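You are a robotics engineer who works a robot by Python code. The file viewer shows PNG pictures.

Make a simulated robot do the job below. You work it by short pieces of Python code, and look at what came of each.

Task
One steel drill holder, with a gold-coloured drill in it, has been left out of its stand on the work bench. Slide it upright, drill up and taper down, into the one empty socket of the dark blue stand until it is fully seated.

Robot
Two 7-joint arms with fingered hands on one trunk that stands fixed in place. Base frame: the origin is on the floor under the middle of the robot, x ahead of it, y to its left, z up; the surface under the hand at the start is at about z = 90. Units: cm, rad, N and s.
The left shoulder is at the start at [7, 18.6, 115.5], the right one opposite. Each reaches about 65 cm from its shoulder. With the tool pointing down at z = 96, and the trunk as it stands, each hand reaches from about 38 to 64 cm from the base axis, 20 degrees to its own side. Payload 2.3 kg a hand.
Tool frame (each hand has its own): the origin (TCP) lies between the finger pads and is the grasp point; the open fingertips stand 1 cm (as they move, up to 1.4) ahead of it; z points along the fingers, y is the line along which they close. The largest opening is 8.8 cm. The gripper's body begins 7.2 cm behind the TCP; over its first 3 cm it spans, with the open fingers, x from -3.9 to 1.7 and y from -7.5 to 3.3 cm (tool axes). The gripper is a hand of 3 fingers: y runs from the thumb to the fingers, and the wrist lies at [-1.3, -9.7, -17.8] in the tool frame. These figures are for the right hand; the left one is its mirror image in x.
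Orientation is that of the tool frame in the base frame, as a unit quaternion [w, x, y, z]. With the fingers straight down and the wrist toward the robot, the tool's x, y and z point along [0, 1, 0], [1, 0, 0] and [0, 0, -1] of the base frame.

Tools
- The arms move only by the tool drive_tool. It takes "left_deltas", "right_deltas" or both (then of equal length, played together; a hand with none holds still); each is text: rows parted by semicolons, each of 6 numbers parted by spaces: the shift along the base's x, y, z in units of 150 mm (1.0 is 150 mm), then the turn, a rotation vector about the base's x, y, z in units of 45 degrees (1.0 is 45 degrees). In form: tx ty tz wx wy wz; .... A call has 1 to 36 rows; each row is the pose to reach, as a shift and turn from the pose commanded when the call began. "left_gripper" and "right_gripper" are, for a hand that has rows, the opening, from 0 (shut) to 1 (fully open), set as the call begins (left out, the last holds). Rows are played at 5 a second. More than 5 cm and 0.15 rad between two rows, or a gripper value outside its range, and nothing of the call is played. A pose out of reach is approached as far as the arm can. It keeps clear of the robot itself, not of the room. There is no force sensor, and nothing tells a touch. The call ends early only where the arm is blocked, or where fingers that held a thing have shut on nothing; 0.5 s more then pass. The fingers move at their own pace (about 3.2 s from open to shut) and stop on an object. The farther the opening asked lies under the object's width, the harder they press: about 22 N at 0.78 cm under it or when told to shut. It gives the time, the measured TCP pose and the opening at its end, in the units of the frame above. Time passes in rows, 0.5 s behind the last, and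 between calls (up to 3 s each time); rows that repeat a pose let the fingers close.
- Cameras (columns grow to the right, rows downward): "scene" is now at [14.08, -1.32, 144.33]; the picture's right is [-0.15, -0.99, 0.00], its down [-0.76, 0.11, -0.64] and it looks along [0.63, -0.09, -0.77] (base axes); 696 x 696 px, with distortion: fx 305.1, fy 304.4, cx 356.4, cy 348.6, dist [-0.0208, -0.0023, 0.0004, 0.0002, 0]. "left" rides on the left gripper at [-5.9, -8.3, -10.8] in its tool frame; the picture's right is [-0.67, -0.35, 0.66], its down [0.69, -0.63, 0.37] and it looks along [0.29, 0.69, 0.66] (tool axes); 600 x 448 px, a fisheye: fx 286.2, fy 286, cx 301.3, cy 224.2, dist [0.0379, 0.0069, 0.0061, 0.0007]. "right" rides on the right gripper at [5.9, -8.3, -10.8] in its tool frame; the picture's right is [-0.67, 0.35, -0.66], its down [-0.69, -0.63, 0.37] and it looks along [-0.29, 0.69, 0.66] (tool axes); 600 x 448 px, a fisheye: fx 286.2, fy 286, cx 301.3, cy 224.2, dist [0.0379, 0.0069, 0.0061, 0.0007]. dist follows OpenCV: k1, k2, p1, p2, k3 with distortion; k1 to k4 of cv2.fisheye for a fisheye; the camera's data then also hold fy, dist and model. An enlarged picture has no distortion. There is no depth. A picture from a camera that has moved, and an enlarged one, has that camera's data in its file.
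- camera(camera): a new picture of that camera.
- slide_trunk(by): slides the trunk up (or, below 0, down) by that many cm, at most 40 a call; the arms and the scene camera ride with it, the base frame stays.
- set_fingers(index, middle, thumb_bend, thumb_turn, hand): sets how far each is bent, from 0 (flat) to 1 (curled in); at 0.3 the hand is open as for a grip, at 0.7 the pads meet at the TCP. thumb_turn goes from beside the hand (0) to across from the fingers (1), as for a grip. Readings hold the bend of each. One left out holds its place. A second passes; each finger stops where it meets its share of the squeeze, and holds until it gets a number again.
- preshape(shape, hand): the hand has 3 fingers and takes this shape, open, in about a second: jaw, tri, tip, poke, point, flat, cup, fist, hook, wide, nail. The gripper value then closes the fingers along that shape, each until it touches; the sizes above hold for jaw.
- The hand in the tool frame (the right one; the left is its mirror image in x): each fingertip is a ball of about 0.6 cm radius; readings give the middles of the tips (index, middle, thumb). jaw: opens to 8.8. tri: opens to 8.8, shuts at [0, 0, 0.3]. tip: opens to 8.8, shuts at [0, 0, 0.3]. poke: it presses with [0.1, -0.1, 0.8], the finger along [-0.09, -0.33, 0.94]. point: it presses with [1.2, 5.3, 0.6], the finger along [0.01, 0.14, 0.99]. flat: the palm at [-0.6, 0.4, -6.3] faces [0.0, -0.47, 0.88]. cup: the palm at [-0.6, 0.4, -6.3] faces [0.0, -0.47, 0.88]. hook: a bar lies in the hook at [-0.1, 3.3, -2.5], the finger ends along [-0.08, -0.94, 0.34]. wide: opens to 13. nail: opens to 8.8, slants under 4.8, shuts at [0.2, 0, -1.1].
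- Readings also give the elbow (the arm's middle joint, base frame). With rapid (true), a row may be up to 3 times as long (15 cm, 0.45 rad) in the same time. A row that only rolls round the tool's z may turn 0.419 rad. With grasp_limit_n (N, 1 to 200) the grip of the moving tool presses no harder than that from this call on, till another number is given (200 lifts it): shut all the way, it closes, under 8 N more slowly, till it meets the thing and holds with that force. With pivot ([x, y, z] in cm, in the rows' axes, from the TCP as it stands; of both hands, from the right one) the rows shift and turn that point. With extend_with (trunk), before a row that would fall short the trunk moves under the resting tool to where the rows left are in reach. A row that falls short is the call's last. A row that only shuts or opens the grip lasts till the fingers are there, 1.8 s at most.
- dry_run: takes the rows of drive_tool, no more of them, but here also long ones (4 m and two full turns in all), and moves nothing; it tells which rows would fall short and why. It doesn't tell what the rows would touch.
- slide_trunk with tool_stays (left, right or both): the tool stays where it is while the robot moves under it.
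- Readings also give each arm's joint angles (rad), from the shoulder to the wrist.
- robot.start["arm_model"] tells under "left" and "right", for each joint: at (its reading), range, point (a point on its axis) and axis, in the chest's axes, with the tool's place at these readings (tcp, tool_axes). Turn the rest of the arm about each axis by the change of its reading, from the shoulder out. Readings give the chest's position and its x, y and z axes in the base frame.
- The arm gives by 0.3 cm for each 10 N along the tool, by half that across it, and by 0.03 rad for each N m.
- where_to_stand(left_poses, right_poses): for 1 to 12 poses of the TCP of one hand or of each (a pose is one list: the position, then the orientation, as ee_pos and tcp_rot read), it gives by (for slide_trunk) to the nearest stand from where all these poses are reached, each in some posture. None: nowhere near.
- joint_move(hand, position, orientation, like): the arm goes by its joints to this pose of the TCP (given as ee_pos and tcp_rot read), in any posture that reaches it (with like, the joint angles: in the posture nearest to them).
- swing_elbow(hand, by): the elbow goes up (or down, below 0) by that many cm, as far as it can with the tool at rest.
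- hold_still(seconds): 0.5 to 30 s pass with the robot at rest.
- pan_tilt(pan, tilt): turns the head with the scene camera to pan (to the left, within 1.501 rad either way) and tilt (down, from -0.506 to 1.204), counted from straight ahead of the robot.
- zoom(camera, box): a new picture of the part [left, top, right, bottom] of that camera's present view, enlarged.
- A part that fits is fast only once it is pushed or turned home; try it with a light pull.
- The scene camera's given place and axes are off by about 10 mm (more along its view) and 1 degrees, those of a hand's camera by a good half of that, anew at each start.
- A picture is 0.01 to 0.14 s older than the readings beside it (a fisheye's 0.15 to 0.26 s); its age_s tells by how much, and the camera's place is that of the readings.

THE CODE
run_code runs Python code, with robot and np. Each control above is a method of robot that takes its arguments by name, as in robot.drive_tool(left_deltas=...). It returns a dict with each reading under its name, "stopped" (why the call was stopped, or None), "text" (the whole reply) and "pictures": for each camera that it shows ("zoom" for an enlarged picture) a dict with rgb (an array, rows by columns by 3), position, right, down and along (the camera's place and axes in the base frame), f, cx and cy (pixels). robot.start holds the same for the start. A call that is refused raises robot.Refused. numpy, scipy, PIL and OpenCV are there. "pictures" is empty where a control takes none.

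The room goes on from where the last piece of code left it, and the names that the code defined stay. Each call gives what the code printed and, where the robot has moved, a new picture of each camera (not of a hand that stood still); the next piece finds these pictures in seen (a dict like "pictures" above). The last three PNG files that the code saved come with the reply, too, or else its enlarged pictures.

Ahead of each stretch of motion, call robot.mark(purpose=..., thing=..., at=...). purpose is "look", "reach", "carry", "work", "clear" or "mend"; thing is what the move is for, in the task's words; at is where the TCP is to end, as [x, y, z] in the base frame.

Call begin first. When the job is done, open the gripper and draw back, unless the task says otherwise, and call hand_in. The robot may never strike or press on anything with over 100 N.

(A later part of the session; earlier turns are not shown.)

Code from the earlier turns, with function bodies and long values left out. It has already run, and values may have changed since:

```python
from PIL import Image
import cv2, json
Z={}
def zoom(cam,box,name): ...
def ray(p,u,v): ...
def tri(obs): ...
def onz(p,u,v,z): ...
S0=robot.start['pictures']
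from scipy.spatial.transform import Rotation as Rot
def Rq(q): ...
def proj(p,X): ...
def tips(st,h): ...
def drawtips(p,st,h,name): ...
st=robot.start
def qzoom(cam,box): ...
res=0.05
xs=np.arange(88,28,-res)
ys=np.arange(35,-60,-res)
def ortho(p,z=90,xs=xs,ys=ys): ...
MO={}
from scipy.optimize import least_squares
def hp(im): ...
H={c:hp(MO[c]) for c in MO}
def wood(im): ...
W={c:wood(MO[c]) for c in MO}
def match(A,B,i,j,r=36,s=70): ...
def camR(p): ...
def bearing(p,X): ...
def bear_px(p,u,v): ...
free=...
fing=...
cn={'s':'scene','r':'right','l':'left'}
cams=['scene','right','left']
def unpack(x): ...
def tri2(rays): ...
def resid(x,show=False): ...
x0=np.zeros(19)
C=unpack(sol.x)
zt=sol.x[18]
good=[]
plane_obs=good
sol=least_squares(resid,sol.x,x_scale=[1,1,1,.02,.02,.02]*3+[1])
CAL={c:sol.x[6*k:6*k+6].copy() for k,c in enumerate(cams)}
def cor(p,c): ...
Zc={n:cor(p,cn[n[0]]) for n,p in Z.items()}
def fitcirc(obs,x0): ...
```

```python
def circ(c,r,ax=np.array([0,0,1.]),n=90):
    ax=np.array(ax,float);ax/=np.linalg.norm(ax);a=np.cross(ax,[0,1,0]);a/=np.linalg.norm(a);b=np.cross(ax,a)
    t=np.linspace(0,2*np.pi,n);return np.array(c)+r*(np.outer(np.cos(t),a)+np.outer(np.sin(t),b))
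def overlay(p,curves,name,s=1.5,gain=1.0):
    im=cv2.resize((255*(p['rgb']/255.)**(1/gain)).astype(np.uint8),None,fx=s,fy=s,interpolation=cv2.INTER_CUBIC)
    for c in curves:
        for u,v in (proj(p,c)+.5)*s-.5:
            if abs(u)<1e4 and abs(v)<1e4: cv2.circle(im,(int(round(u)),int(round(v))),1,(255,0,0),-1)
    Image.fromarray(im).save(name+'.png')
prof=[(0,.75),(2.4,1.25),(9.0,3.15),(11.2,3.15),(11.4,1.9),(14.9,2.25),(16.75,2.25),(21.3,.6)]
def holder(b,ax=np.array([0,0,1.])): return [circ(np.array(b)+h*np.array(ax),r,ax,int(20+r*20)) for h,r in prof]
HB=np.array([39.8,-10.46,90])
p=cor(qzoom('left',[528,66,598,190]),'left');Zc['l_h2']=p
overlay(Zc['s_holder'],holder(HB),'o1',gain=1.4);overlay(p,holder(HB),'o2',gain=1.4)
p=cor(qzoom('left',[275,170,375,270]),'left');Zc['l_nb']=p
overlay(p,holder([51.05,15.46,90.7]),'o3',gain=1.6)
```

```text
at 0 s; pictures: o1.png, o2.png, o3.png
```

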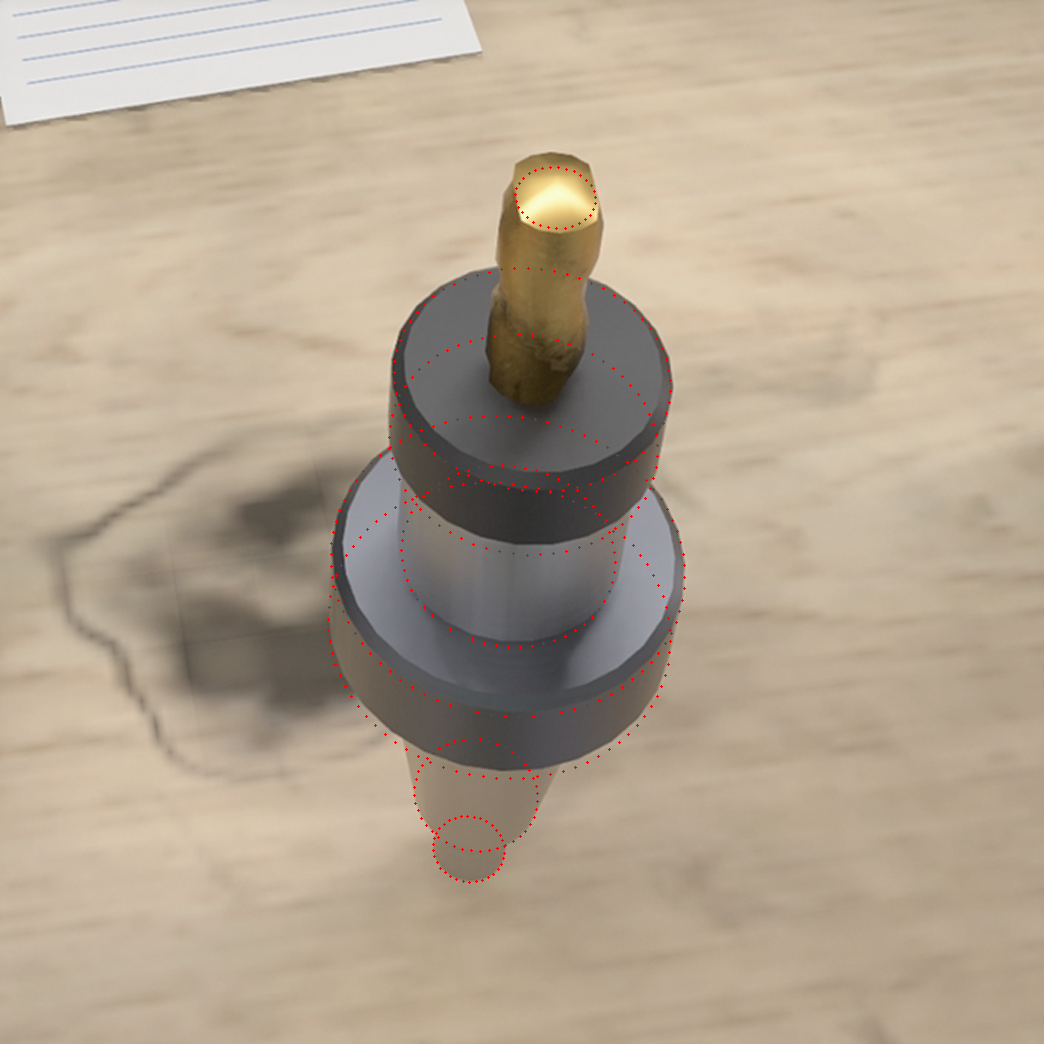

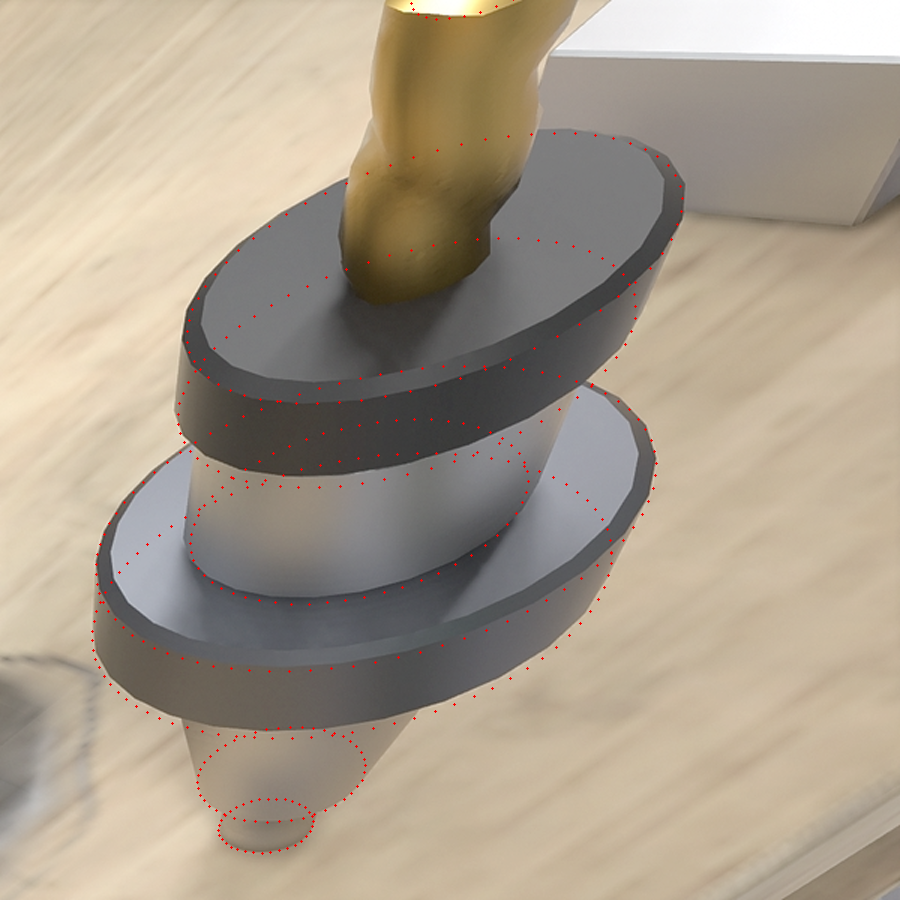

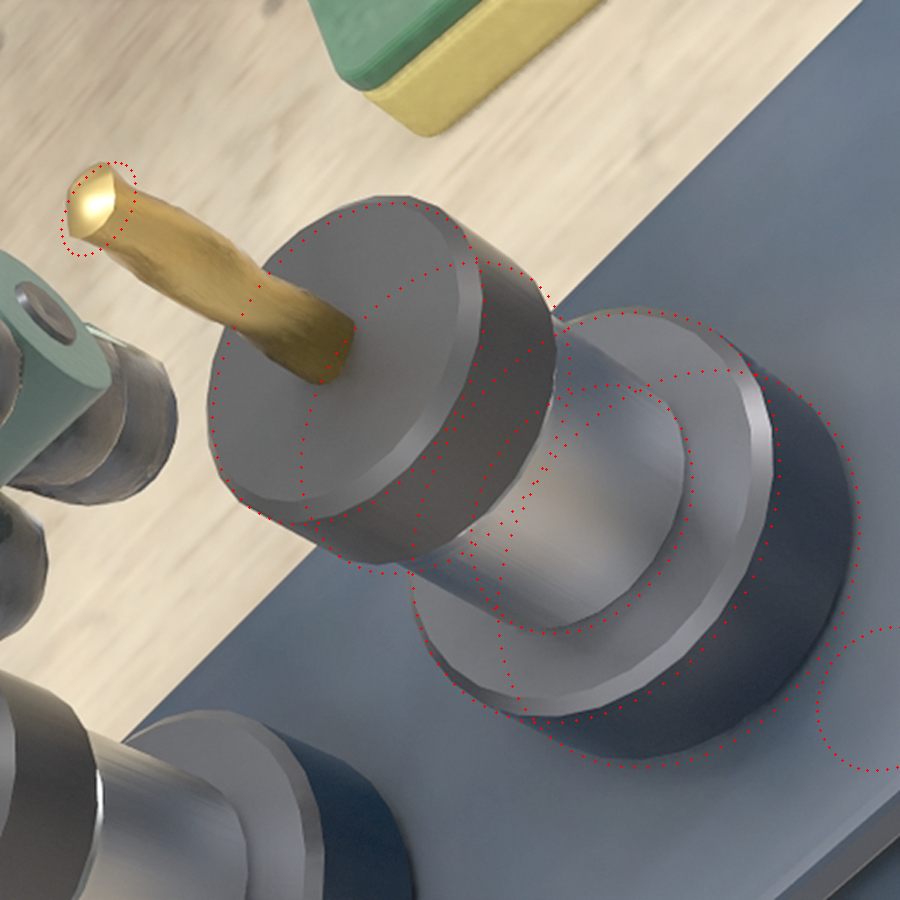

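```python
prof=[(0,.75),(2.4,1.25),(9.25,3.15),(11.35,3.15),(11.55,2.0),(15.15,2.25),(16.8,2.25),(21.4,.6)]
from scipy.spatial.transform import Slerp
R0=np.array([[0,1,0],[1,0,0],[0,0,-1.]]).T
def ori(roll,yaw): return Rot.from_euler('z',yaw,degrees=True).as_matrix()@Rot.from_euler('x',roll,degrees=True).as_matrix()@R0
cmd=[np.array(st['right_ee_pos'],float),Rq(st['right_tcp_rot'])]
def rows(poses):
    return '; '.join(' '.join('%.5f'%v for v in np.r_[(np.array(p)-cmd[0])/15,Rot.from_matrix(R@cmd[1].T).as_rotvec()/(np.pi/4)]) for p,R in poses)
for roll,yaw in[(80,0),(80,-15),(80,-30)]:
    R=ori(roll,yaw);g=np.array([39.8,-10.46,103.6])
    P=[(g-6*R[:,2],R),(g,R),(g+[0,0,12],R),([51.03,6.45,115.6],R),([51.03,6.45,104.2],R)]
    r=robot.dry_run(right_deltas=rows(P));print(roll,yaw,r['text'],[k for k in r])
AM=st['arm_model']['right']
def fk(q,s=st):
    R=np.eye(3);t=np.zeros(3);pts=[]
    for a,p,q0,qq in zip(AM['axis'],AM['point'],AM['at'],q):
        a=np.array(a);p=np.array(p);pts.append(R@p+t)
        Rj=Rot.from_rotvec(a/np.linalg.norm(a)*(qq-q0)).as_matrix()
        t=t+R@(p-Rj@p);R=R@Rj
    Cx=np.array(s['chest axes']).T;c=np.array(s['chest position'])
    return c+Cx@(R@AM['tcp']+t),Cx@R@np.array(AM['tool_axes']).T,c+np.array(pts)@Cx.T
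def ik(p,R,q):
    lo,hi=np.array(AM['range']).T
    def f(x):
        a,b,_=fk(x);return np.r_[a-p,20*Rot.from_matrix(b@R.T).as_rotvec(),.3*(x-q)]
    return least_squares(f,np.clip(q,lo+1e-3,hi-1e-3),bounds=(lo,hi)).x
for roll,yaw in[(80,0),(80,-15),(80,-30)]:
    R=ori(roll,yaw);g=np.array([39.8,-10.46,103.6])
    P=[tuple(cmd),(g-6*R[:,2],R),(g,R),(g+[0,0,12],R),(np.array([51.03,6.45,115.6]),R),(np.array([51.03,6.45,104.2]),R)]
    q=np.array(AM['at']);print(roll,yaw)
    for (a,Ra),(b,Rb) in zip(P,P[1:]):
        sl=Slerp([0,1],Rot.from_matrix([Ra,Rb]))
        for t in np.linspace(0,1,6)[1:]: q=ik(a+(b-a)*t,sl(t).as_matrix(),q)
        pts=fk(q)[2];print(q.round(2),pts[3].round(1),pts[5].round(1),pts[6].round(1))
```

```text
80 0 right hand would fall short: row 1, 2 (row 1: joint 7 at its end (1 is at the shoulder); short by 2.8 cm and 0.209 rad; another posture of the arm reaches the last pose; with extend_with the robot looks for a place from which the rows are in reach)
right fingertips at the last pose, as now bent (base frame): [[55.8, 6.8, 104.7], [55.9, 6.6, 103.3], [45.9, 6.6, 104.2]] ['stopped', 'text', 'right hand would fall short', 'right fingertips at the last pose, as now bent (base frame)', 'pictures']
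80 -15 every row is in reach
right fingertips at the last pose, as now bent (base frame): [[55.7, 5.5, 104.7], [55.8, 5.3, 103.3], [46.1, 7.9, 104.2]] ['stopped', 'text', 'every row is in reach', 'right fingertips at the last pose, as now bent (base frame)', 'pictures']
80 -30 right hand would fall short: row 1, 2, 3, 4 (row 1: joint 4 at its end (1 is at the shoulder); short by 6.4 cm and 0.489 rad; another posture of the arm reaches the last pose; with extend_with the robot looks for a place from which the rows are in reach)
right fingertips at the last pose, as now bent (base frame): [[55.3, 4.3, 104.7], [55.3, 4.1, 103.3], [46.6, 9.1, 104.2]] ['stopped', 'text', 'right hand would fall short', 'right fingertips at the last pose, as now bent (base frame)', 'pictures']
80 0
[ 2.97  1.92  0.02  2.    2.48  0.5  -3.  ] [  8.  -40.1 107.5] [ 28.3 -34.  106.6] [ 31.8 -29.8 105.8]
[ 2.97  2.23 -0.    2.19  1.77  0.47 -2.51] [  6.9 -36.8 101.5] [ 26.3 -28.5 104.5] [ 29.9 -24.4 103.9]
[ 1.9   1.4   1.29  2.15  2.5   0.23 -2.55] [ 13.  -40.8 117. ] [ 30.1 -28.2 117.4] [ 33.4 -23.9 116.7]
[ 1.86  0.48  1.22  1.52  2.58 -0.08 -2.41] [ 27.7 -27.2 120.9] [ 41.3 -11.3 117.4] [ 44.6  -7.  116.7]
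[ 1.33  0.48  1.53  1.42  2.25 -0.07 -2.55] [ 27.8 -27.1 110.3] [ 41.3 -11.3 106. ] [ 44.6  -7.  105.3]
80 -15
[ 2.27  1.69  0.45  2.26  1.31 -0.14 -1.75] [  7.1 -41.5 113. ] [ 24.3 -30.8 106.5] [ 28.6 -27.4 105.7]
[ 2.04  1.18  0.46  2.3   2.08 -0.64 -2.35] [ 16.7 -39.4 118.2] [ 25.8 -25.1 105.4] [ 30.2 -21.8 104.7]
[ 2.89  1.14  0.18  2.42  2.62 -0.33 -2.45] [ 11.7 -39.3 124.6] [ 25.9 -25.1 117.4] [ 30.2 -21.8 116.7]
[ 2.29  0.18  0.67  1.75  2.86 -0.59 -2.07] [ 25.3 -21.3 129.3] [ 37.1  -8.2 117.4] [ 41.4  -4.9 116.7]
[ 1.92  0.13  0.61  1.65  2.68 -0.84 -2.08] [ 29.2 -20.2 121.7] [ 37.1  -8.2 106. ] [ 41.4  -4.9 105.3]
80 -30
[ 2.65  2.39  0.26  2.51  0.67  0.48 -1.51] [  1.3 -34.8 100.3] [ 20.1 -26.6 106. ] [ 25.1 -24.4 105.3]
[ 2.97  2.57 -0.12  2.48  0.3   0.7  -1.39] [  6.  -30.9  96.2] [ 22.4 -21.  105.3] [ 27.5 -18.9 104.6]
[2.65 1.19 0.52 2.51 0.1  0.65 0.14] [ 13.4 -39.4 123.1] [ 24.6 -22.2 117.9] [ 29.5 -19.8 117.1]
[2.15 0.22 0.97 1.83 0.27 0.93 0.44] [ 26.8 -21.7 127. ] [ 33.8  -4.1 117.4] [ 38.8  -2.  116.7]
[ 1.79  0.15  0.87  1.74 -0.08  1.1   0.6 ] [ 29.7 -20.2 119.2] [ 33.8  -4.1 106. ] [ 38.8  -2.  105.3]
at 0 s; pictures: scene
```

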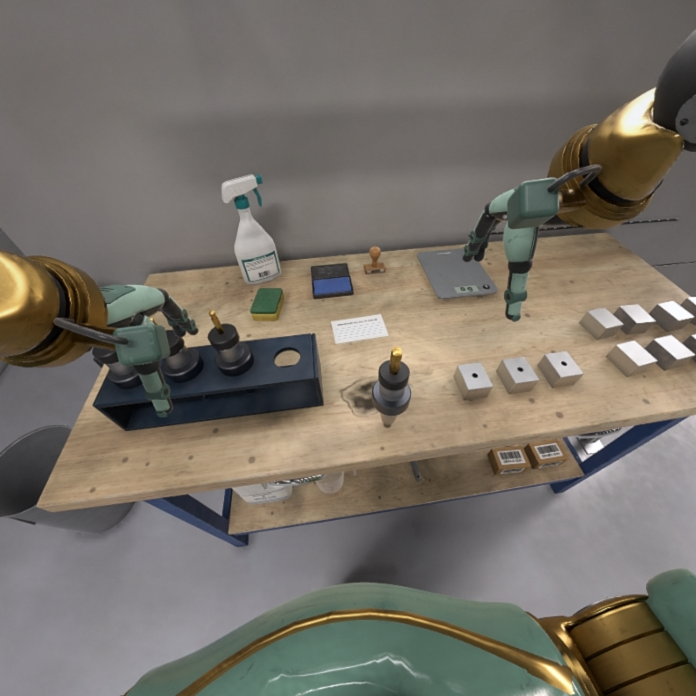

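```python
G=np.array([39.8,-10.46,103.6]);SK=np.array([51.03,6.45])
def bez(P,t):
    P=[np.array(p,float) for p in P]
    while len(P)>1: P=[a+(b-a)*t for a,b in zip(P,P[1:])]
    return P[0]
def ease(t): return t*t*(3-2*t)
def approach(R,n=14,back=5.0):
    sl=Slerp([0,1],Rot.from_matrix([cmd[1],R]));pre=G-back*R[:,2]
    ts=np.linspace(0,1,n+1)[1:];ts=.5*ts+.5*ease(ts)
    return [(bez([cmd[0],pre-5*R[:,2]+[0,0,1.5],pre],t),sl(t).as_matrix()) for t in ts]
for roll in(65,72,80):
  for yaw,yaw2 in[(-15,-15),(-5,0),(5,10),(15,15),(25,25),(35,30)]:
    R=ori(roll,yaw);R2=ori(roll,yaw2)
    P=approach(R)+[(G,R),(G+[0,0,6],R),(G+[0,0,12],R),([*SK,115.6],R2),([*SK,104.2],R2),(np.array([*SK,106])-9*R2[:,2],R2)]
    r=robot.dry_run(right_deltas=rows(P));print(roll,yaw,r['text'].split('\n')[0][:170])
    q=np.array(AM['at'])
    for k,(p,Rk) in enumerate(P):
        q=ik(np.array(p),Rk,q)
        if k in(14,16,17,18): print('     ',q.round(2),fk(q)[2][3].round(1))
```

```text
65 -15 every row is in reach
      [ 1.84  1.34  0.97  2.38  0.02  0.42 -0.37] [ 14.2 -40.5 116.2]
      [ 2.43  1.34  0.98  2.37  1.14  0.54 -1.05] [ 12.7 -40.4 120.2]
      [ 1.98  0.41  1.3   1.67  0.81  0.59 -0.58] [ 27.3 -25.8 123.8]
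      [ 1.56  0.43  1.37  1.68  0.27  0.63 -0.4 ] [ 28.8 -26.1 114.9]
65 -5 every row is in reach
      [ 2.22  1.23  0.54  2.23  2.3  -0.16 -2.62] [ 15.3 -39.8 119.4]
      [ 2.91  1.08  0.31  2.22  2.53  0.11 -2.41] [ 11.9 -38.4 126.3]
      [ 2.16  0.34  0.93  1.46  2.67  0.06 -2.33] [ 26.3 -24.4 126.8]
      [ 1.81  0.35  0.97  1.48  2.5  -0.16 -2.42] [ 28.8 -24.8 119.7]
65 5 every row is in reach
      [ 1.51  1.32  1.38  2.05  2.43  0.25 -2.89] [ 15.  -40.2 114.7]
      [ 1.96  1.31  1.41  2.04  2.19  0.54 -2.3 ] [ 14.6 -40.2 118.4]
      [ 1.78  0.41  1.49  1.24  2.23  0.47 -2.35] [ 28.5 -25.6 120.1]
      [ 1.46  0.42  1.53  1.26  2.18  0.31 -2.58] [ 28.7 -25.8 113.1]
65 15 every row is in reach
      [ 0.96  1.2   2.08  1.85  2.32  0.62 -2.91] [ 16.1 -39.2 110.7]
      [ 1.35  1.18  2.13  1.85  2.22  0.86 -2.48] [ 17.6 -39.1 114.5]
      [ 1.57  0.34  1.9   1.1   1.99  0.75 -2.43] [ 29.4 -24.1 116.3]
      [ 1.27  0.34  1.91  1.12  1.98  0.6  -2.67] [ 28.6 -24.3 109.7]
65 25 right hand would fall short: row 20 (row 20: joint 3, 7 at its end (1 is at the shoulder); short by 7.4 cm and 0.0 rad; no clear posture reaches the last pose from here; 
      [ 0.78  0.97  2.44  1.64  2.18  1.01 -2.93] [ 18.3 -36.7 106.9]
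      [ 1.16  0.96  2.45  1.63  2.17  1.18 -2.58] [ 20.9 -36.6 111.6]
      [ 1.53  0.12  2.22  0.67  1.96  1.1  -2.79] [ 30.  -19.6 116. ]
      [ 1.21  0.1   2.37  0.71  1.81  1.04 -3.  ] [ 29.1 -19.3 109. ]
65 35 right hand would fall short: row 13, 14, 18, 19, 20 (row 13: joint 3, 7 at its end (1 is at the shoulder); short by 0.7 cm and 0.07 rad; no clear posture reaches the last
      [ 0.83  0.77  2.57  1.42  2.1   1.33 -3.  ] [ 21.1 -33.7 105.4]
      [ 1.18  0.77  2.56  1.4   2.14  1.45 -2.7 ] [ 23.8 -33.6 110.8]
      [ 1.59 -0.03  2.45  0.33  1.83  1.28 -3.  ] [ 29.8 -16.4 117.9]
      [ 1.18  0.04  2.57  0.69  1.62  1.16 -3.  ] [ 29.  -18.3 108.8]
72 -15 every row is in reach
      [ 2.97  2.29 -0.    2.39  0.89  0.57 -1.74] [  6.7 -35.9 100.4]
      [ 2.67  1.33  0.62  2.4   0.78  0.35 -0.68] [ 11.8 -40.5 120.9]
      [ 2.    0.42  1.2   1.71  0.47  0.52 -0.17] [ 27.2 -26.1 123.8]
      [ 1.55  0.43  1.29  1.68 -0.03  0.59 -0.05] [ 28.7 -26.3 114.6]
72 -5 right hand would fall short: row 14 (row 14: joint 7 at its end (1 is at the shoulder); short by 0.4 cm and 0.052 rad; another posture of the arm reaches the last pose; w
      [ 1.34  1.37  1.45  2.19  2.57 -0.03 -3.  ] [ 13.6 -40.6 113.8]
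      [ 1.61  1.41  1.74  2.23  1.64  0.41 -1.7 ] [ 13.  -40.8 116.2]
      [ 1.62  0.49  1.68  1.5   1.33  0.4  -1.48] [ 28.3 -27.4 116.9]
      [ 1.26  0.47  1.73  1.46  1.02  0.24 -1.48] [ 27.6 -27.  109.4]
72 5 every row is in reach
      [ 0.66  1.25  2.28  2.    2.26  0.38 -2.8 ] [ 13.7 -39.8 109.5]
      [ 1.11  1.28  2.3   2.05  2.04  0.62 -2.21] [ 15.  -40.1 113.4]
      [ 2.13  0.25  0.73  1.27  1.   -0.44 -0.56] [ 27.1 -22.8 126.1]
      [ 1.74  0.31  0.91  1.23  1.05 -0.39 -0.96] [ 29.3 -23.8 117.9]
72 15 every row is in reach
      [ 0.64  1.1   2.43  1.8   2.3   0.71 -2.92] [ 15.5 -38.3 107.2]
      [ 1.05  1.13  2.43  1.84  2.21  0.87 -2.47] [ 17.6 -38.7 111.6]
      [ 1.41  0.32  2.11  1.12  1.89  0.76 -2.43] [ 29.3 -23.9 113.3]
      [ 1.11  0.29  2.15  1.08  1.93  0.67 -2.75] [ 27.8 -23.3 106.8]
72 25 right hand would fall short: row 19, 20 (row 19: joint 3, 7 at its end (1 is at the shoulder); short by 0.9 cm and 0.0 rad; no clear posture reaches the last pose from he
      [ 0.68  0.91  2.55  1.58  2.23  1.06 -2.96] [ 18.  -35.9 105.1]
      [ 1.04  0.94  2.55  1.62  2.22  1.16 -2.59] [ 20.6 -36.3 109.9]
      [ 1.45  0.12  2.3   0.68  1.99  1.08 -2.8 ] [ 30.  -19.7 114.5]
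      [ 1.12  0.06  2.57  0.71  1.73  1.08 -3.  ] [ 28.5 -18.8 107.4]
72 35 right hand would fall short: row 12, 13, 14, 15, 18, 19, 20 (row 12: joint 3, 7 at its end (1 is at the shoulder); short by 0.4 cm and 0.052 rad; no clear posture reaches
      [ 0.8   0.76  2.57  1.37  2.18  1.33 -3.  ] [ 20.9 -33.5 104.8]
      [ 1.12  0.78  2.56  1.38  2.23  1.41 -2.71] [ 23.4 -33.8 109.9]
      [ 1.54 -0.02  2.5   0.33  1.89  1.27 -3.  ] [ 29.9 -16.7 116.8]
      [ 1.14  0.06  2.57  0.69  1.73  1.13 -3.  ] [ 28.7 -18.7 107.9]
80 -15 right hand would fall short: row 15, 16, 17, 18, 19, 20 (row 15: joint 1 at its end (1 is at the shoulder); short by 2.0 cm and 0.0 rad; another posture of the arm reache
      [ 2.97  2.42 -0.    2.32  1.03  0.52 -1.91] [  6.4 -33.8  98.3]
      [ 2.58  1.38  0.6   2.42  0.27  0.29 -0.21] [ 11.7 -40.8 119.4]
      [1.95 0.44 1.16 1.75 0.1  0.54 0.22] [ 27.5 -26.4 122.7]
      [ 1.53  0.42  1.21  1.65 -0.37  0.62  0.35] [ 28.8 -26.1 113.9]
80 -5 right hand would fall short: row 13, 14, 15, 16, 17, 18, 19, 20 (row 13: joint 1 at its end (1 is at the shoulder); short by 0.5 cm and 0.035 rad; another posture of the 
      [ 2.97  2.28 -0.    2.23  1.55  0.46 -2.32] [  6.8 -36.  100.6]
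      [ 2.44  1.37  0.72  2.25  2.15  0.06 -2.14] [ 12.2 -40.8 119. ]
      [ 1.92  0.46  1.13  1.52  2.21 -0.12 -1.98] [ 27.6 -26.8 121.9]
      [ 1.59  0.41  1.11  1.43  1.88 -0.32 -1.88] [ 28.8 -26.  115. ]
80 5 right hand would fall short: row 13, 14 (row 13: joint 3, 7 at its end (1 is at the shoulder); short by 0.5 cm and 0.07 rad; another posture of the arm reaches the last p
      [ 0.43  1.16  2.49  1.95  2.45  0.42 -3.  ] [ 13.1 -39.1 106.9]
      [ 0.93  1.29  2.39  2.05  2.21  0.5  -2.36] [ 14.4 -40.2 112.3]
      [ 2.01  0.33  0.87  1.29  1.07 -0.43 -0.69] [ 27.8 -24.3 123.6]
      [ 1.63  0.32  0.96  1.18  1.11 -0.49 -1.01] [ 29.4 -24.  115.7]
80 15 right hand would fall short: row 14 (row 14: joint 3, 7 at its end (1 is at the shoulder); short by 0.6 cm and 0.07 rad; another posture of the arm reaches the last pose;
      [ 0.51  1.02  2.55  1.74  2.4   0.76 -3.  ] [ 15.1 -37.4 105.1]
      [ 0.9   1.12  2.51  1.84  2.32  0.8  -2.54] [ 17.  -38.6 110.1]
      [ 1.32  0.32  2.16  1.13  1.99  0.7  -2.49] [ 29.  -24.  111.4]
      [ 1.03  0.25  2.25  1.01  2.05  0.69 -2.89] [ 27.2 -22.5 105.2]
80 25 right hand would fall short: row 13, 14, 19, 20 (row 13: joint 3, 7 at its end (1 is at the shoulder); short by 0.4 cm and 0.052 rad; no clear posture reaches the last po
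      [ 0.63  0.87  2.57  1.52  2.33  1.07 -3.  ] [ 17.9 -35.3 104.1]
      [ 0.96  0.95  2.56  1.62  2.34  1.09 -2.64] [ 20.  -36.4 108.9]
      [ 1.39  0.13  2.31  0.69  2.12  1.04 -2.83] [ 29.9 -20.  113.1]
      [ 1.06  0.08  2.57  0.73  1.85  1.04 -3.  ] [ 28.  -19.1 106.2]
80 35 right hand would fall short: row 12, 13, 14, 15, 18, 19, 20 (row 12: joint 3, 7 at its end (1 is at the shoulder); short by 0.9 cm and 0.122 rad; no clear posture reaches
      [ 0.77  0.74  2.57  1.31  2.27  1.34 -3.  ] [ 20.8 -33.1 104.1]
      [ 1.05  0.78  2.57  1.37  2.34  1.36 -2.72] [ 22.9 -33.8 108.8]
      [ 1.48 -0.02  2.56  0.34  1.95  1.26 -3.  ] [ 30.  -16.9 115.4]
      [ 1.1   0.07  2.57  0.7   1.85  1.11 -3.  ] [ 28.3 -18.9 106.9]
at 0 s; pictures: scene
```

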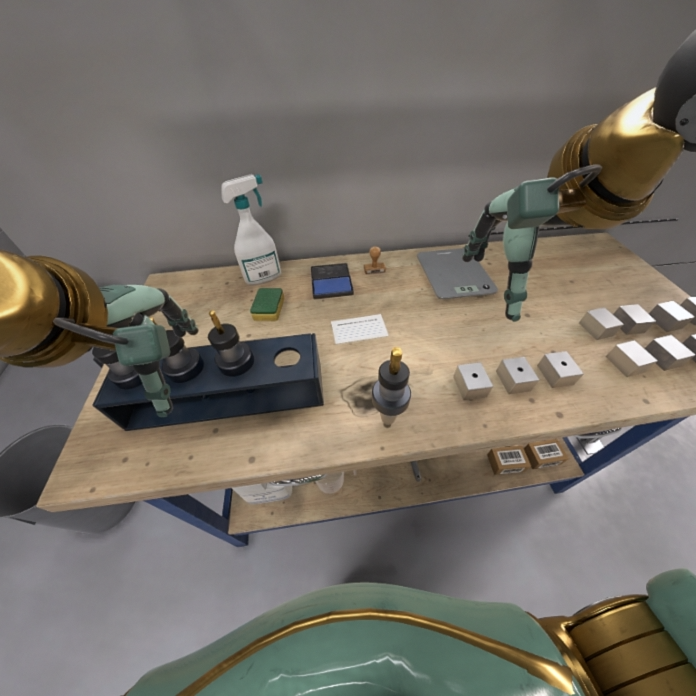

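```python
RG=ori(71,12);G=np.array([39.8,-10.46,103.55])
A=approach(RG,n=14,back=4.5)
P=A+[(G,RG),(G+[0,0,6],RG),(G+[0,0,12],RG),([*SK,115.6],RG),([*SK,104.0],RG),(np.array([*SK,104.2])-10*RG[:,2],RG)]
r=robot.dry_run(right_deltas=rows(P));print(r['text'])
def go(poses,grip=None,**kw):
    global cmd,last
    a=dict(right_deltas=rows(poses),**kw)
    if grip is not None: a['right_gripper']=grip
    last=robot.drive_tool(**a)
    cmd=[np.array(poses[-1][0],float),poses[-1][1]]
    print(last['text'])
    print('err',(np.array(last['right_ee_pos'])-cmd[0]).round(2),Rot.from_matrix(Rq(last['right_tcp_rot'])@cmd[1].T).as_rotvec().round(3))
    return last
if 'every row is in reach' in r['text']:
    robot.mark(purpose='reach',thing='steel drill holder',at=G.tolist())
    go(A,grip=0.85)
```

```text
every row is in reach
right fingertips at the last pose, as now bent (base frame): [[57.6, -1.4, 107.9], [57.8, -1.7, 106.6], [48.0, -3.7, 107.5]]
clock: 4.0
left_ee_pos: [35.27, 13.83, 119.12]
left_tcp_rot: [-0.001, 0.707, 0.707, 0.0]
left_width: 8.8
left_shape: jaw
left_bend: [0.3, 0.3, 0.3, 0.97]
left_fingertips: [[-0.52, 4.93, 0.25], [0.89, 5.02, 0.24], [-0.02, -4.94, 0.13]]
left_joint angles: [2.787, 0.752, 1.136, 1.963, 1.941, 1.401, -2.053]
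left_elbow: [14.01, 32.51, 132.2]
right_ee_pos: [40.61, -14.52, 105.06]
right_tcp_rot: [-0.45, 0.512, 0.633, 0.366]
right_width: 7.62
right_shape: jaw
right_bend: [0.36, 0.36, 0.35, 0.98]
right_fingertips: [[0.49, 4.32, 0.25], [-0.97, 4.47, 0.3], [-0.02, -4.45, 0.29]]
right_joint angles: [0.686, 1.234, 2.409, 1.765, 2.454, 0.747, -3.007]
right_elbow: [13.95, -39.71, 109.71]
right joints allow a turn about the tool's z of: [2.269, 0.0]
trunk travel left (down, up): [-71.3, 12.7]
chest position: [0.43, -0.16, 115.54]
chest axes: [[1.0, 0.0, -0.0037], [0.0, 1.0, 0.0011], [0.0037, -0.0011, 1.0]]
head pan, tilt: [-0.147, 0.873]
err [-0.07  0.1   0.04] [-0.001 -0.003 -0.001]
at 4 s; pictures: scene, right
```

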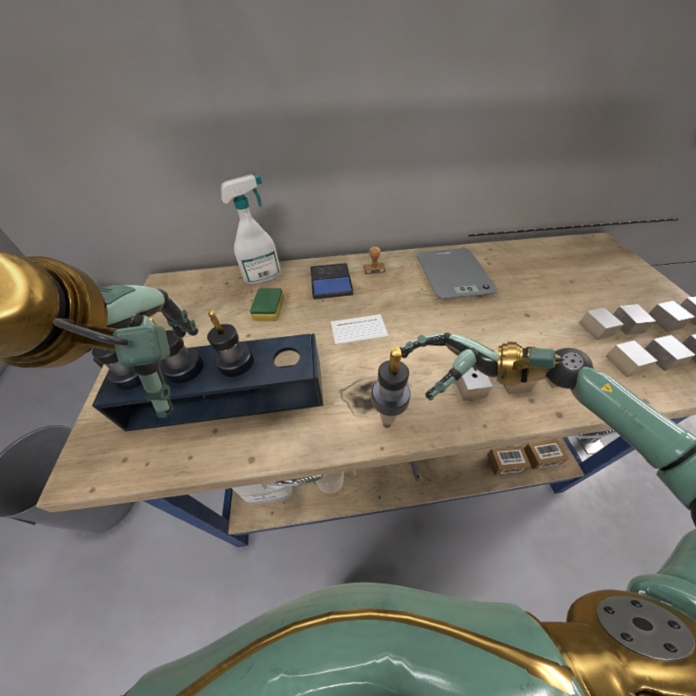

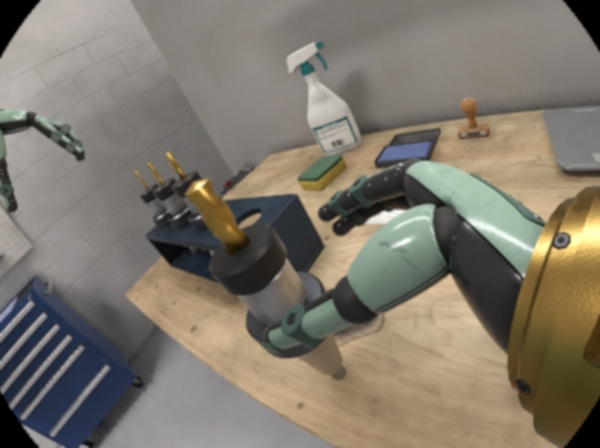

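```python
def balls(p,s,h='right'):
    return [circ(X,.6,X-p['position'],24) for X in tips(s,h)]
p=cor(qzoom('right',[160,170,380,390]),'right');Zc['r2']=p
overlay(p,holder(HB)+balls(p,last)+[circ([*SK,99.75],2.4,n=40)],'o1',gain=1.4)
p=cor(qzoom('scene',[355,320,475,440]),'scene');Zc['s2']=p
overlay(p,holder(HB)+balls(p,last),'o2',gain=1.4)
```

```text
at 4 s; pictures: o1.png, o2.png
```

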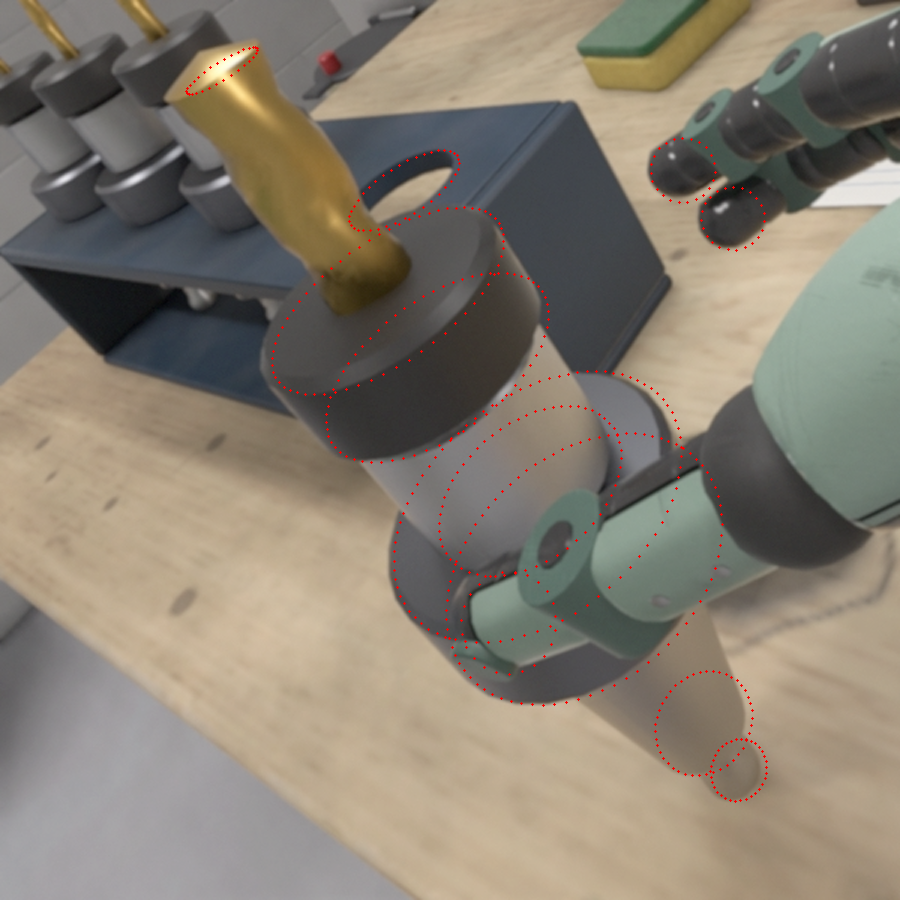

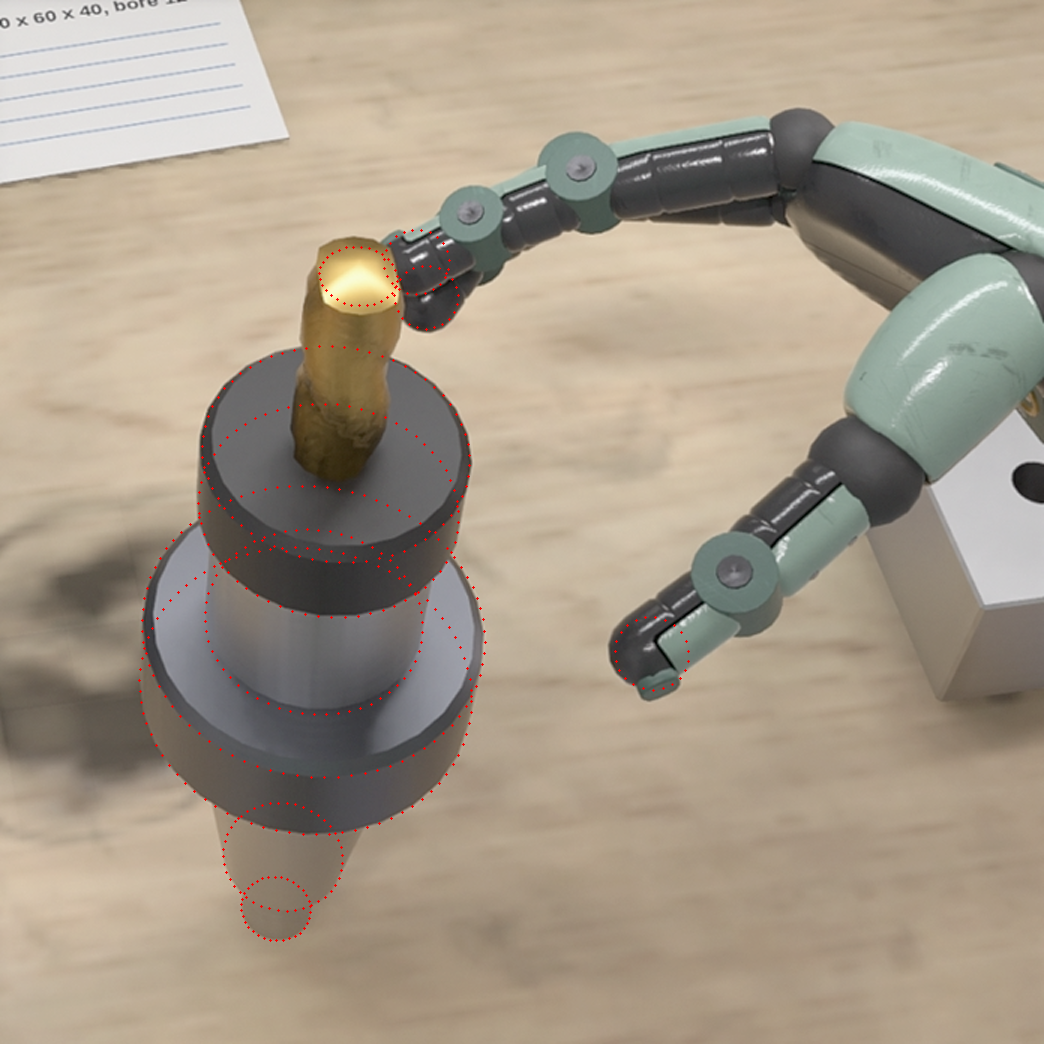

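```python
G=np.array([39.80,-10.48,103.52])
def line(a,b,R,n,e=True): return [(np.array(a)+(np.array(b)-np.array(a))*(ease(t) if e else t),R) for t in np.linspace(0,1,n+1)[1:]]
P=line(cmd[0],G,RG,4)
r=robot.dry_run(right_deltas=rows(P+[(G+[0,0,6],RG),(G+[0,0,12],RG),([*SK,115.6],RG),([*SK,104.0],RG),(np.array([*SK,104.2])-10*RG[:,2],RG)]));print(r['text'])
if 'every row is in reach' in r['text']:
    go(P)
    if np.linalg.norm(np.array(last['right_ee_pos'])-G)<0.25 and not last['stopped']:
        go([(G,RG)],grip=0.0)
        p=cor(qzoom('right',[200,170,420,390]),'right');Zc['r3']=p
        overlay(p,holder(HB)+balls(p,last),'o1',gain=1.4)
        p=cor(qzoom('scene',[345,330,461,446]),'scene');Zc['s3']=p
        overlay(p,holder(HB)+balls(p,last),'o2',gain=1.4)
```

```text
every row is in reach
right fingertips at the last pose, as now bent (base frame): [[57.0, -1.4, 107.9], [57.2, -1.8, 106.6], [48.5, -3.4, 107.4]]
clock: 5.2
left_ee_pos: [35.27, 13.85, 119.12]
left_tcp_rot: [-0.001, 0.707, 0.707, 0.0]
left_width: 8.8
left_shape: jaw
left_bend: [0.3, 0.3, 0.3, 0.97]
left_fingertips: [[-0.52, 4.93, 0.25], [0.89, 5.02, 0.24], [-0.02, -4.94, 0.13]]
left_joint angles: [2.787, 0.752, 1.136, 1.963, 1.941, 1.401, -2.053]
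left_elbow: [14.01, 32.51, 132.2]
right_ee_pos: [39.67, -10.36, 103.67]
right_tcp_rot: [-0.45, 0.512, 0.633, 0.366]
right_width: 7.62
right_shape: jaw
right_bend: [0.36, 0.36, 0.35, 0.98]
right_fingertips: [[0.49, 4.32, 0.25], [-0.97, 4.47, 0.3], [-0.02, -4.45, 0.29]]
right_joint angles: [0.696, 1.189, 2.314, 1.902, 2.321, 0.572, -2.902]
right_elbow: [14.8, -39.09, 108.99]
right joints allow a turn about the tool's z of: [2.443, 0.0]
trunk travel left (down, up): [-71.3, 12.7]
chest position: [0.43, -0.13, 115.54]
chest axes: [[1.0, 0.0, -0.0037], [0.0, 1.0, 0.0008], [0.0037, -0.0008, 1.0]]
head pan, tilt: [-0.147, 0.873]
err [-0.13  0.12  0.15] [-0.001 -0.003 -0.001]
clock: 7.7
left_ee_pos: [35.28, 13.87, 119.12]
left_tcp_rot: [-0.001, 0.707, 0.707, 0.0]
left_width: 8.8
left_shape: jaw
left_bend: [0.3, 0.3, 0.3, 0.97]
left_fingertips: [[-0.52, 4.93, 0.25], [0.89, 5.02, 0.24], [-0.02, -4.94, 0.13]]
left_joint angles: [2.789, 0.752, 1.136, 1.963, 1.941, 1.401, -2.053]
left_elbow: [14.01, 32.51, 132.2]
right_ee_pos: [39.69, -10.38, 103.67]
right_tcp_rot: [-0.45, 0.512, 0.633, 0.366]
right_width: 2.94
right_shape: jaw
right_bend: [0.58, 0.56, 0.55, 1.0]
right_fingertips: [[0.5, 1.99, 0.23], [-0.88, 2.15, 0.36], [-0.01, -2.56, 0.2]]
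right_joint angles: [0.696, 1.189, 2.316, 1.901, 2.323, 0.572, -2.904]
right_elbow: [14.8, -39.09, 108.99]
right joints allow a turn about the tool's z of: [2.443, 0.0]
trunk travel left (down, up): [-71.3, 12.7]
chest position: [0.45, -0.12, 115.54]
chest axes: [[1.0, 0.0, -0.0038], [0.0, 1.0, 0.0007], [0.0038, -0.0007, 1.0]]
head pan, tilt: [-0.147, 0.873]
err [-0.11  0.1   0.15] [-0.001 -0.003 -0.001]
at 8 s; pictures: scene, right, o1.png, o2.png
```

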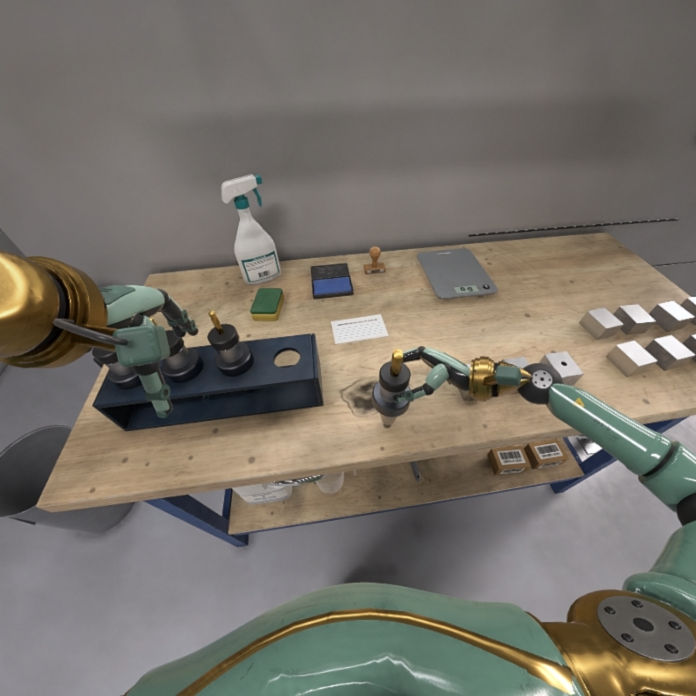

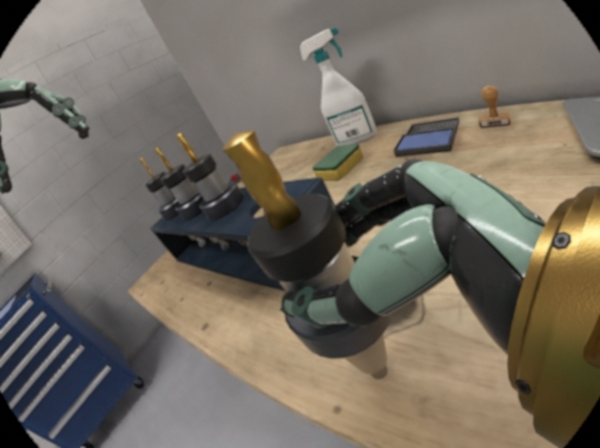

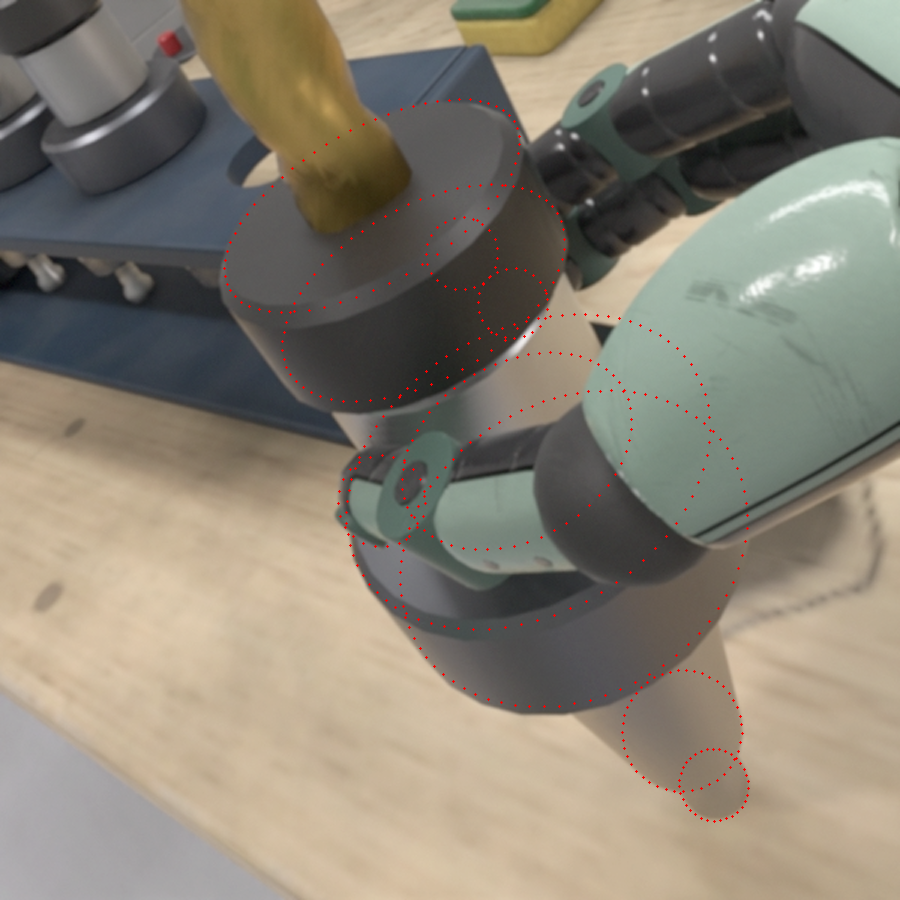

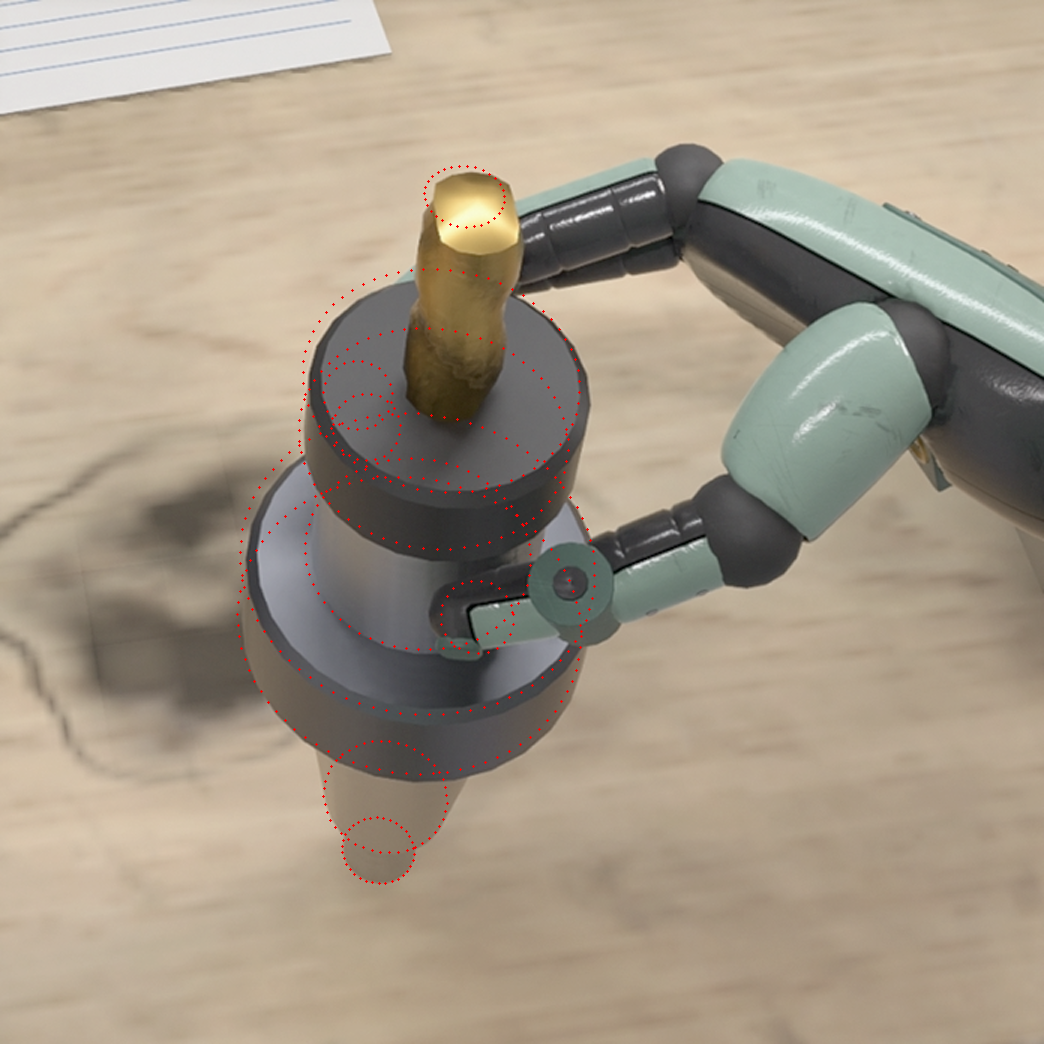

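```python
robot.mark(purpose='carry',thing='steel drill holder',at=[51.03,6.45,104.2])
go(line(cmd[0],G+[0,0,4],RG,5))
def look(b,ax=np.array([0,0,1.]),rbox=[190,160,430,400]):
    p=cor(qzoom('right',rbox),'right');Zc['r']=p
    cv=holder(b,ax)+[circ([*SK,99.75],2.4,n=40)]
    overlay(p,cv+balls(p,last),'o1',gain=1.4)
    for c,n in(('scene','o2'),('left','o3')):
        p0=cor(robot.camera(camera=c)['pictures'][c],c)
        uv=proj(p0,np.vstack(holder(b,ax)));m=(uv.max(0)+uv.min(0))/2;h=max(50,(uv.max(0)-uv.min(0)).max()/2+14)
        Hh,Ww=p0['rgb'].shape[:2]
        p=cor(qzoom(c,[max(0,m[0]-h),max(0,m[1]-h),min(Ww,m[0]+h),min(Hh,m[1]+h)]),c);Zc[c[0]]=p
        overlay(p,cv+balls(p,last),n,gain=1.4)
look(HB+[-.15,-.1,3.7])
```

```text
clock: 9.1
left_ee_pos: [35.48, 13.62, 119.13]
left_tcp_rot: [-0.002, 0.707, 0.707, -0.001]
left_width: 8.8
left_shape: jaw
left_bend: [0.3, 0.3, 0.3, 0.97]
left_fingertips: [[-0.52, 4.93, 0.25], [0.89, 5.02, 0.24], [-0.02, -4.94, 0.13]]
left_joint angles: [2.794, 0.756, 1.138, 1.969, 1.943, 1.405, -2.051]
left_elbow: [13.8, 32.8, 132.12]
right_ee_pos: [39.63, -10.56, 107.65]
right_tcp_rot: [-0.45, 0.513, 0.633, 0.365]
right_width: 2.79
right_shape: jaw
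right_bend: [0.58, 0.55, 0.6, 1.0]
right_fingertips: [[0.38, 2.02, 0.32], [-0.85, 2.22, 0.35], [-0.16, -2.5, 0.24]]
right_joint angles: [0.833, 1.237, 2.309, 1.958, 2.281, 0.606, -2.726]
right_elbow: [14.83, -39.75, 110.91]
right joints allow a turn about the tool's z of: [2.269, -0.175]
trunk travel left (down, up): [-71.3, 12.7]
chest position: [0.61, -0.16, 115.63]
chest axes: [[1.0, 0.0, -0.0061], [0.0, 1.0, 0.0015], [0.0061, -0.0015, 1.0]]
head pan, tilt: [-0.147, 0.873]
err [-0.17 -0.08  0.13] [-0.003 -0.001 -0.001]
at 9 s; pictures: scene, right, o1.png, o2.png, o3.png
```

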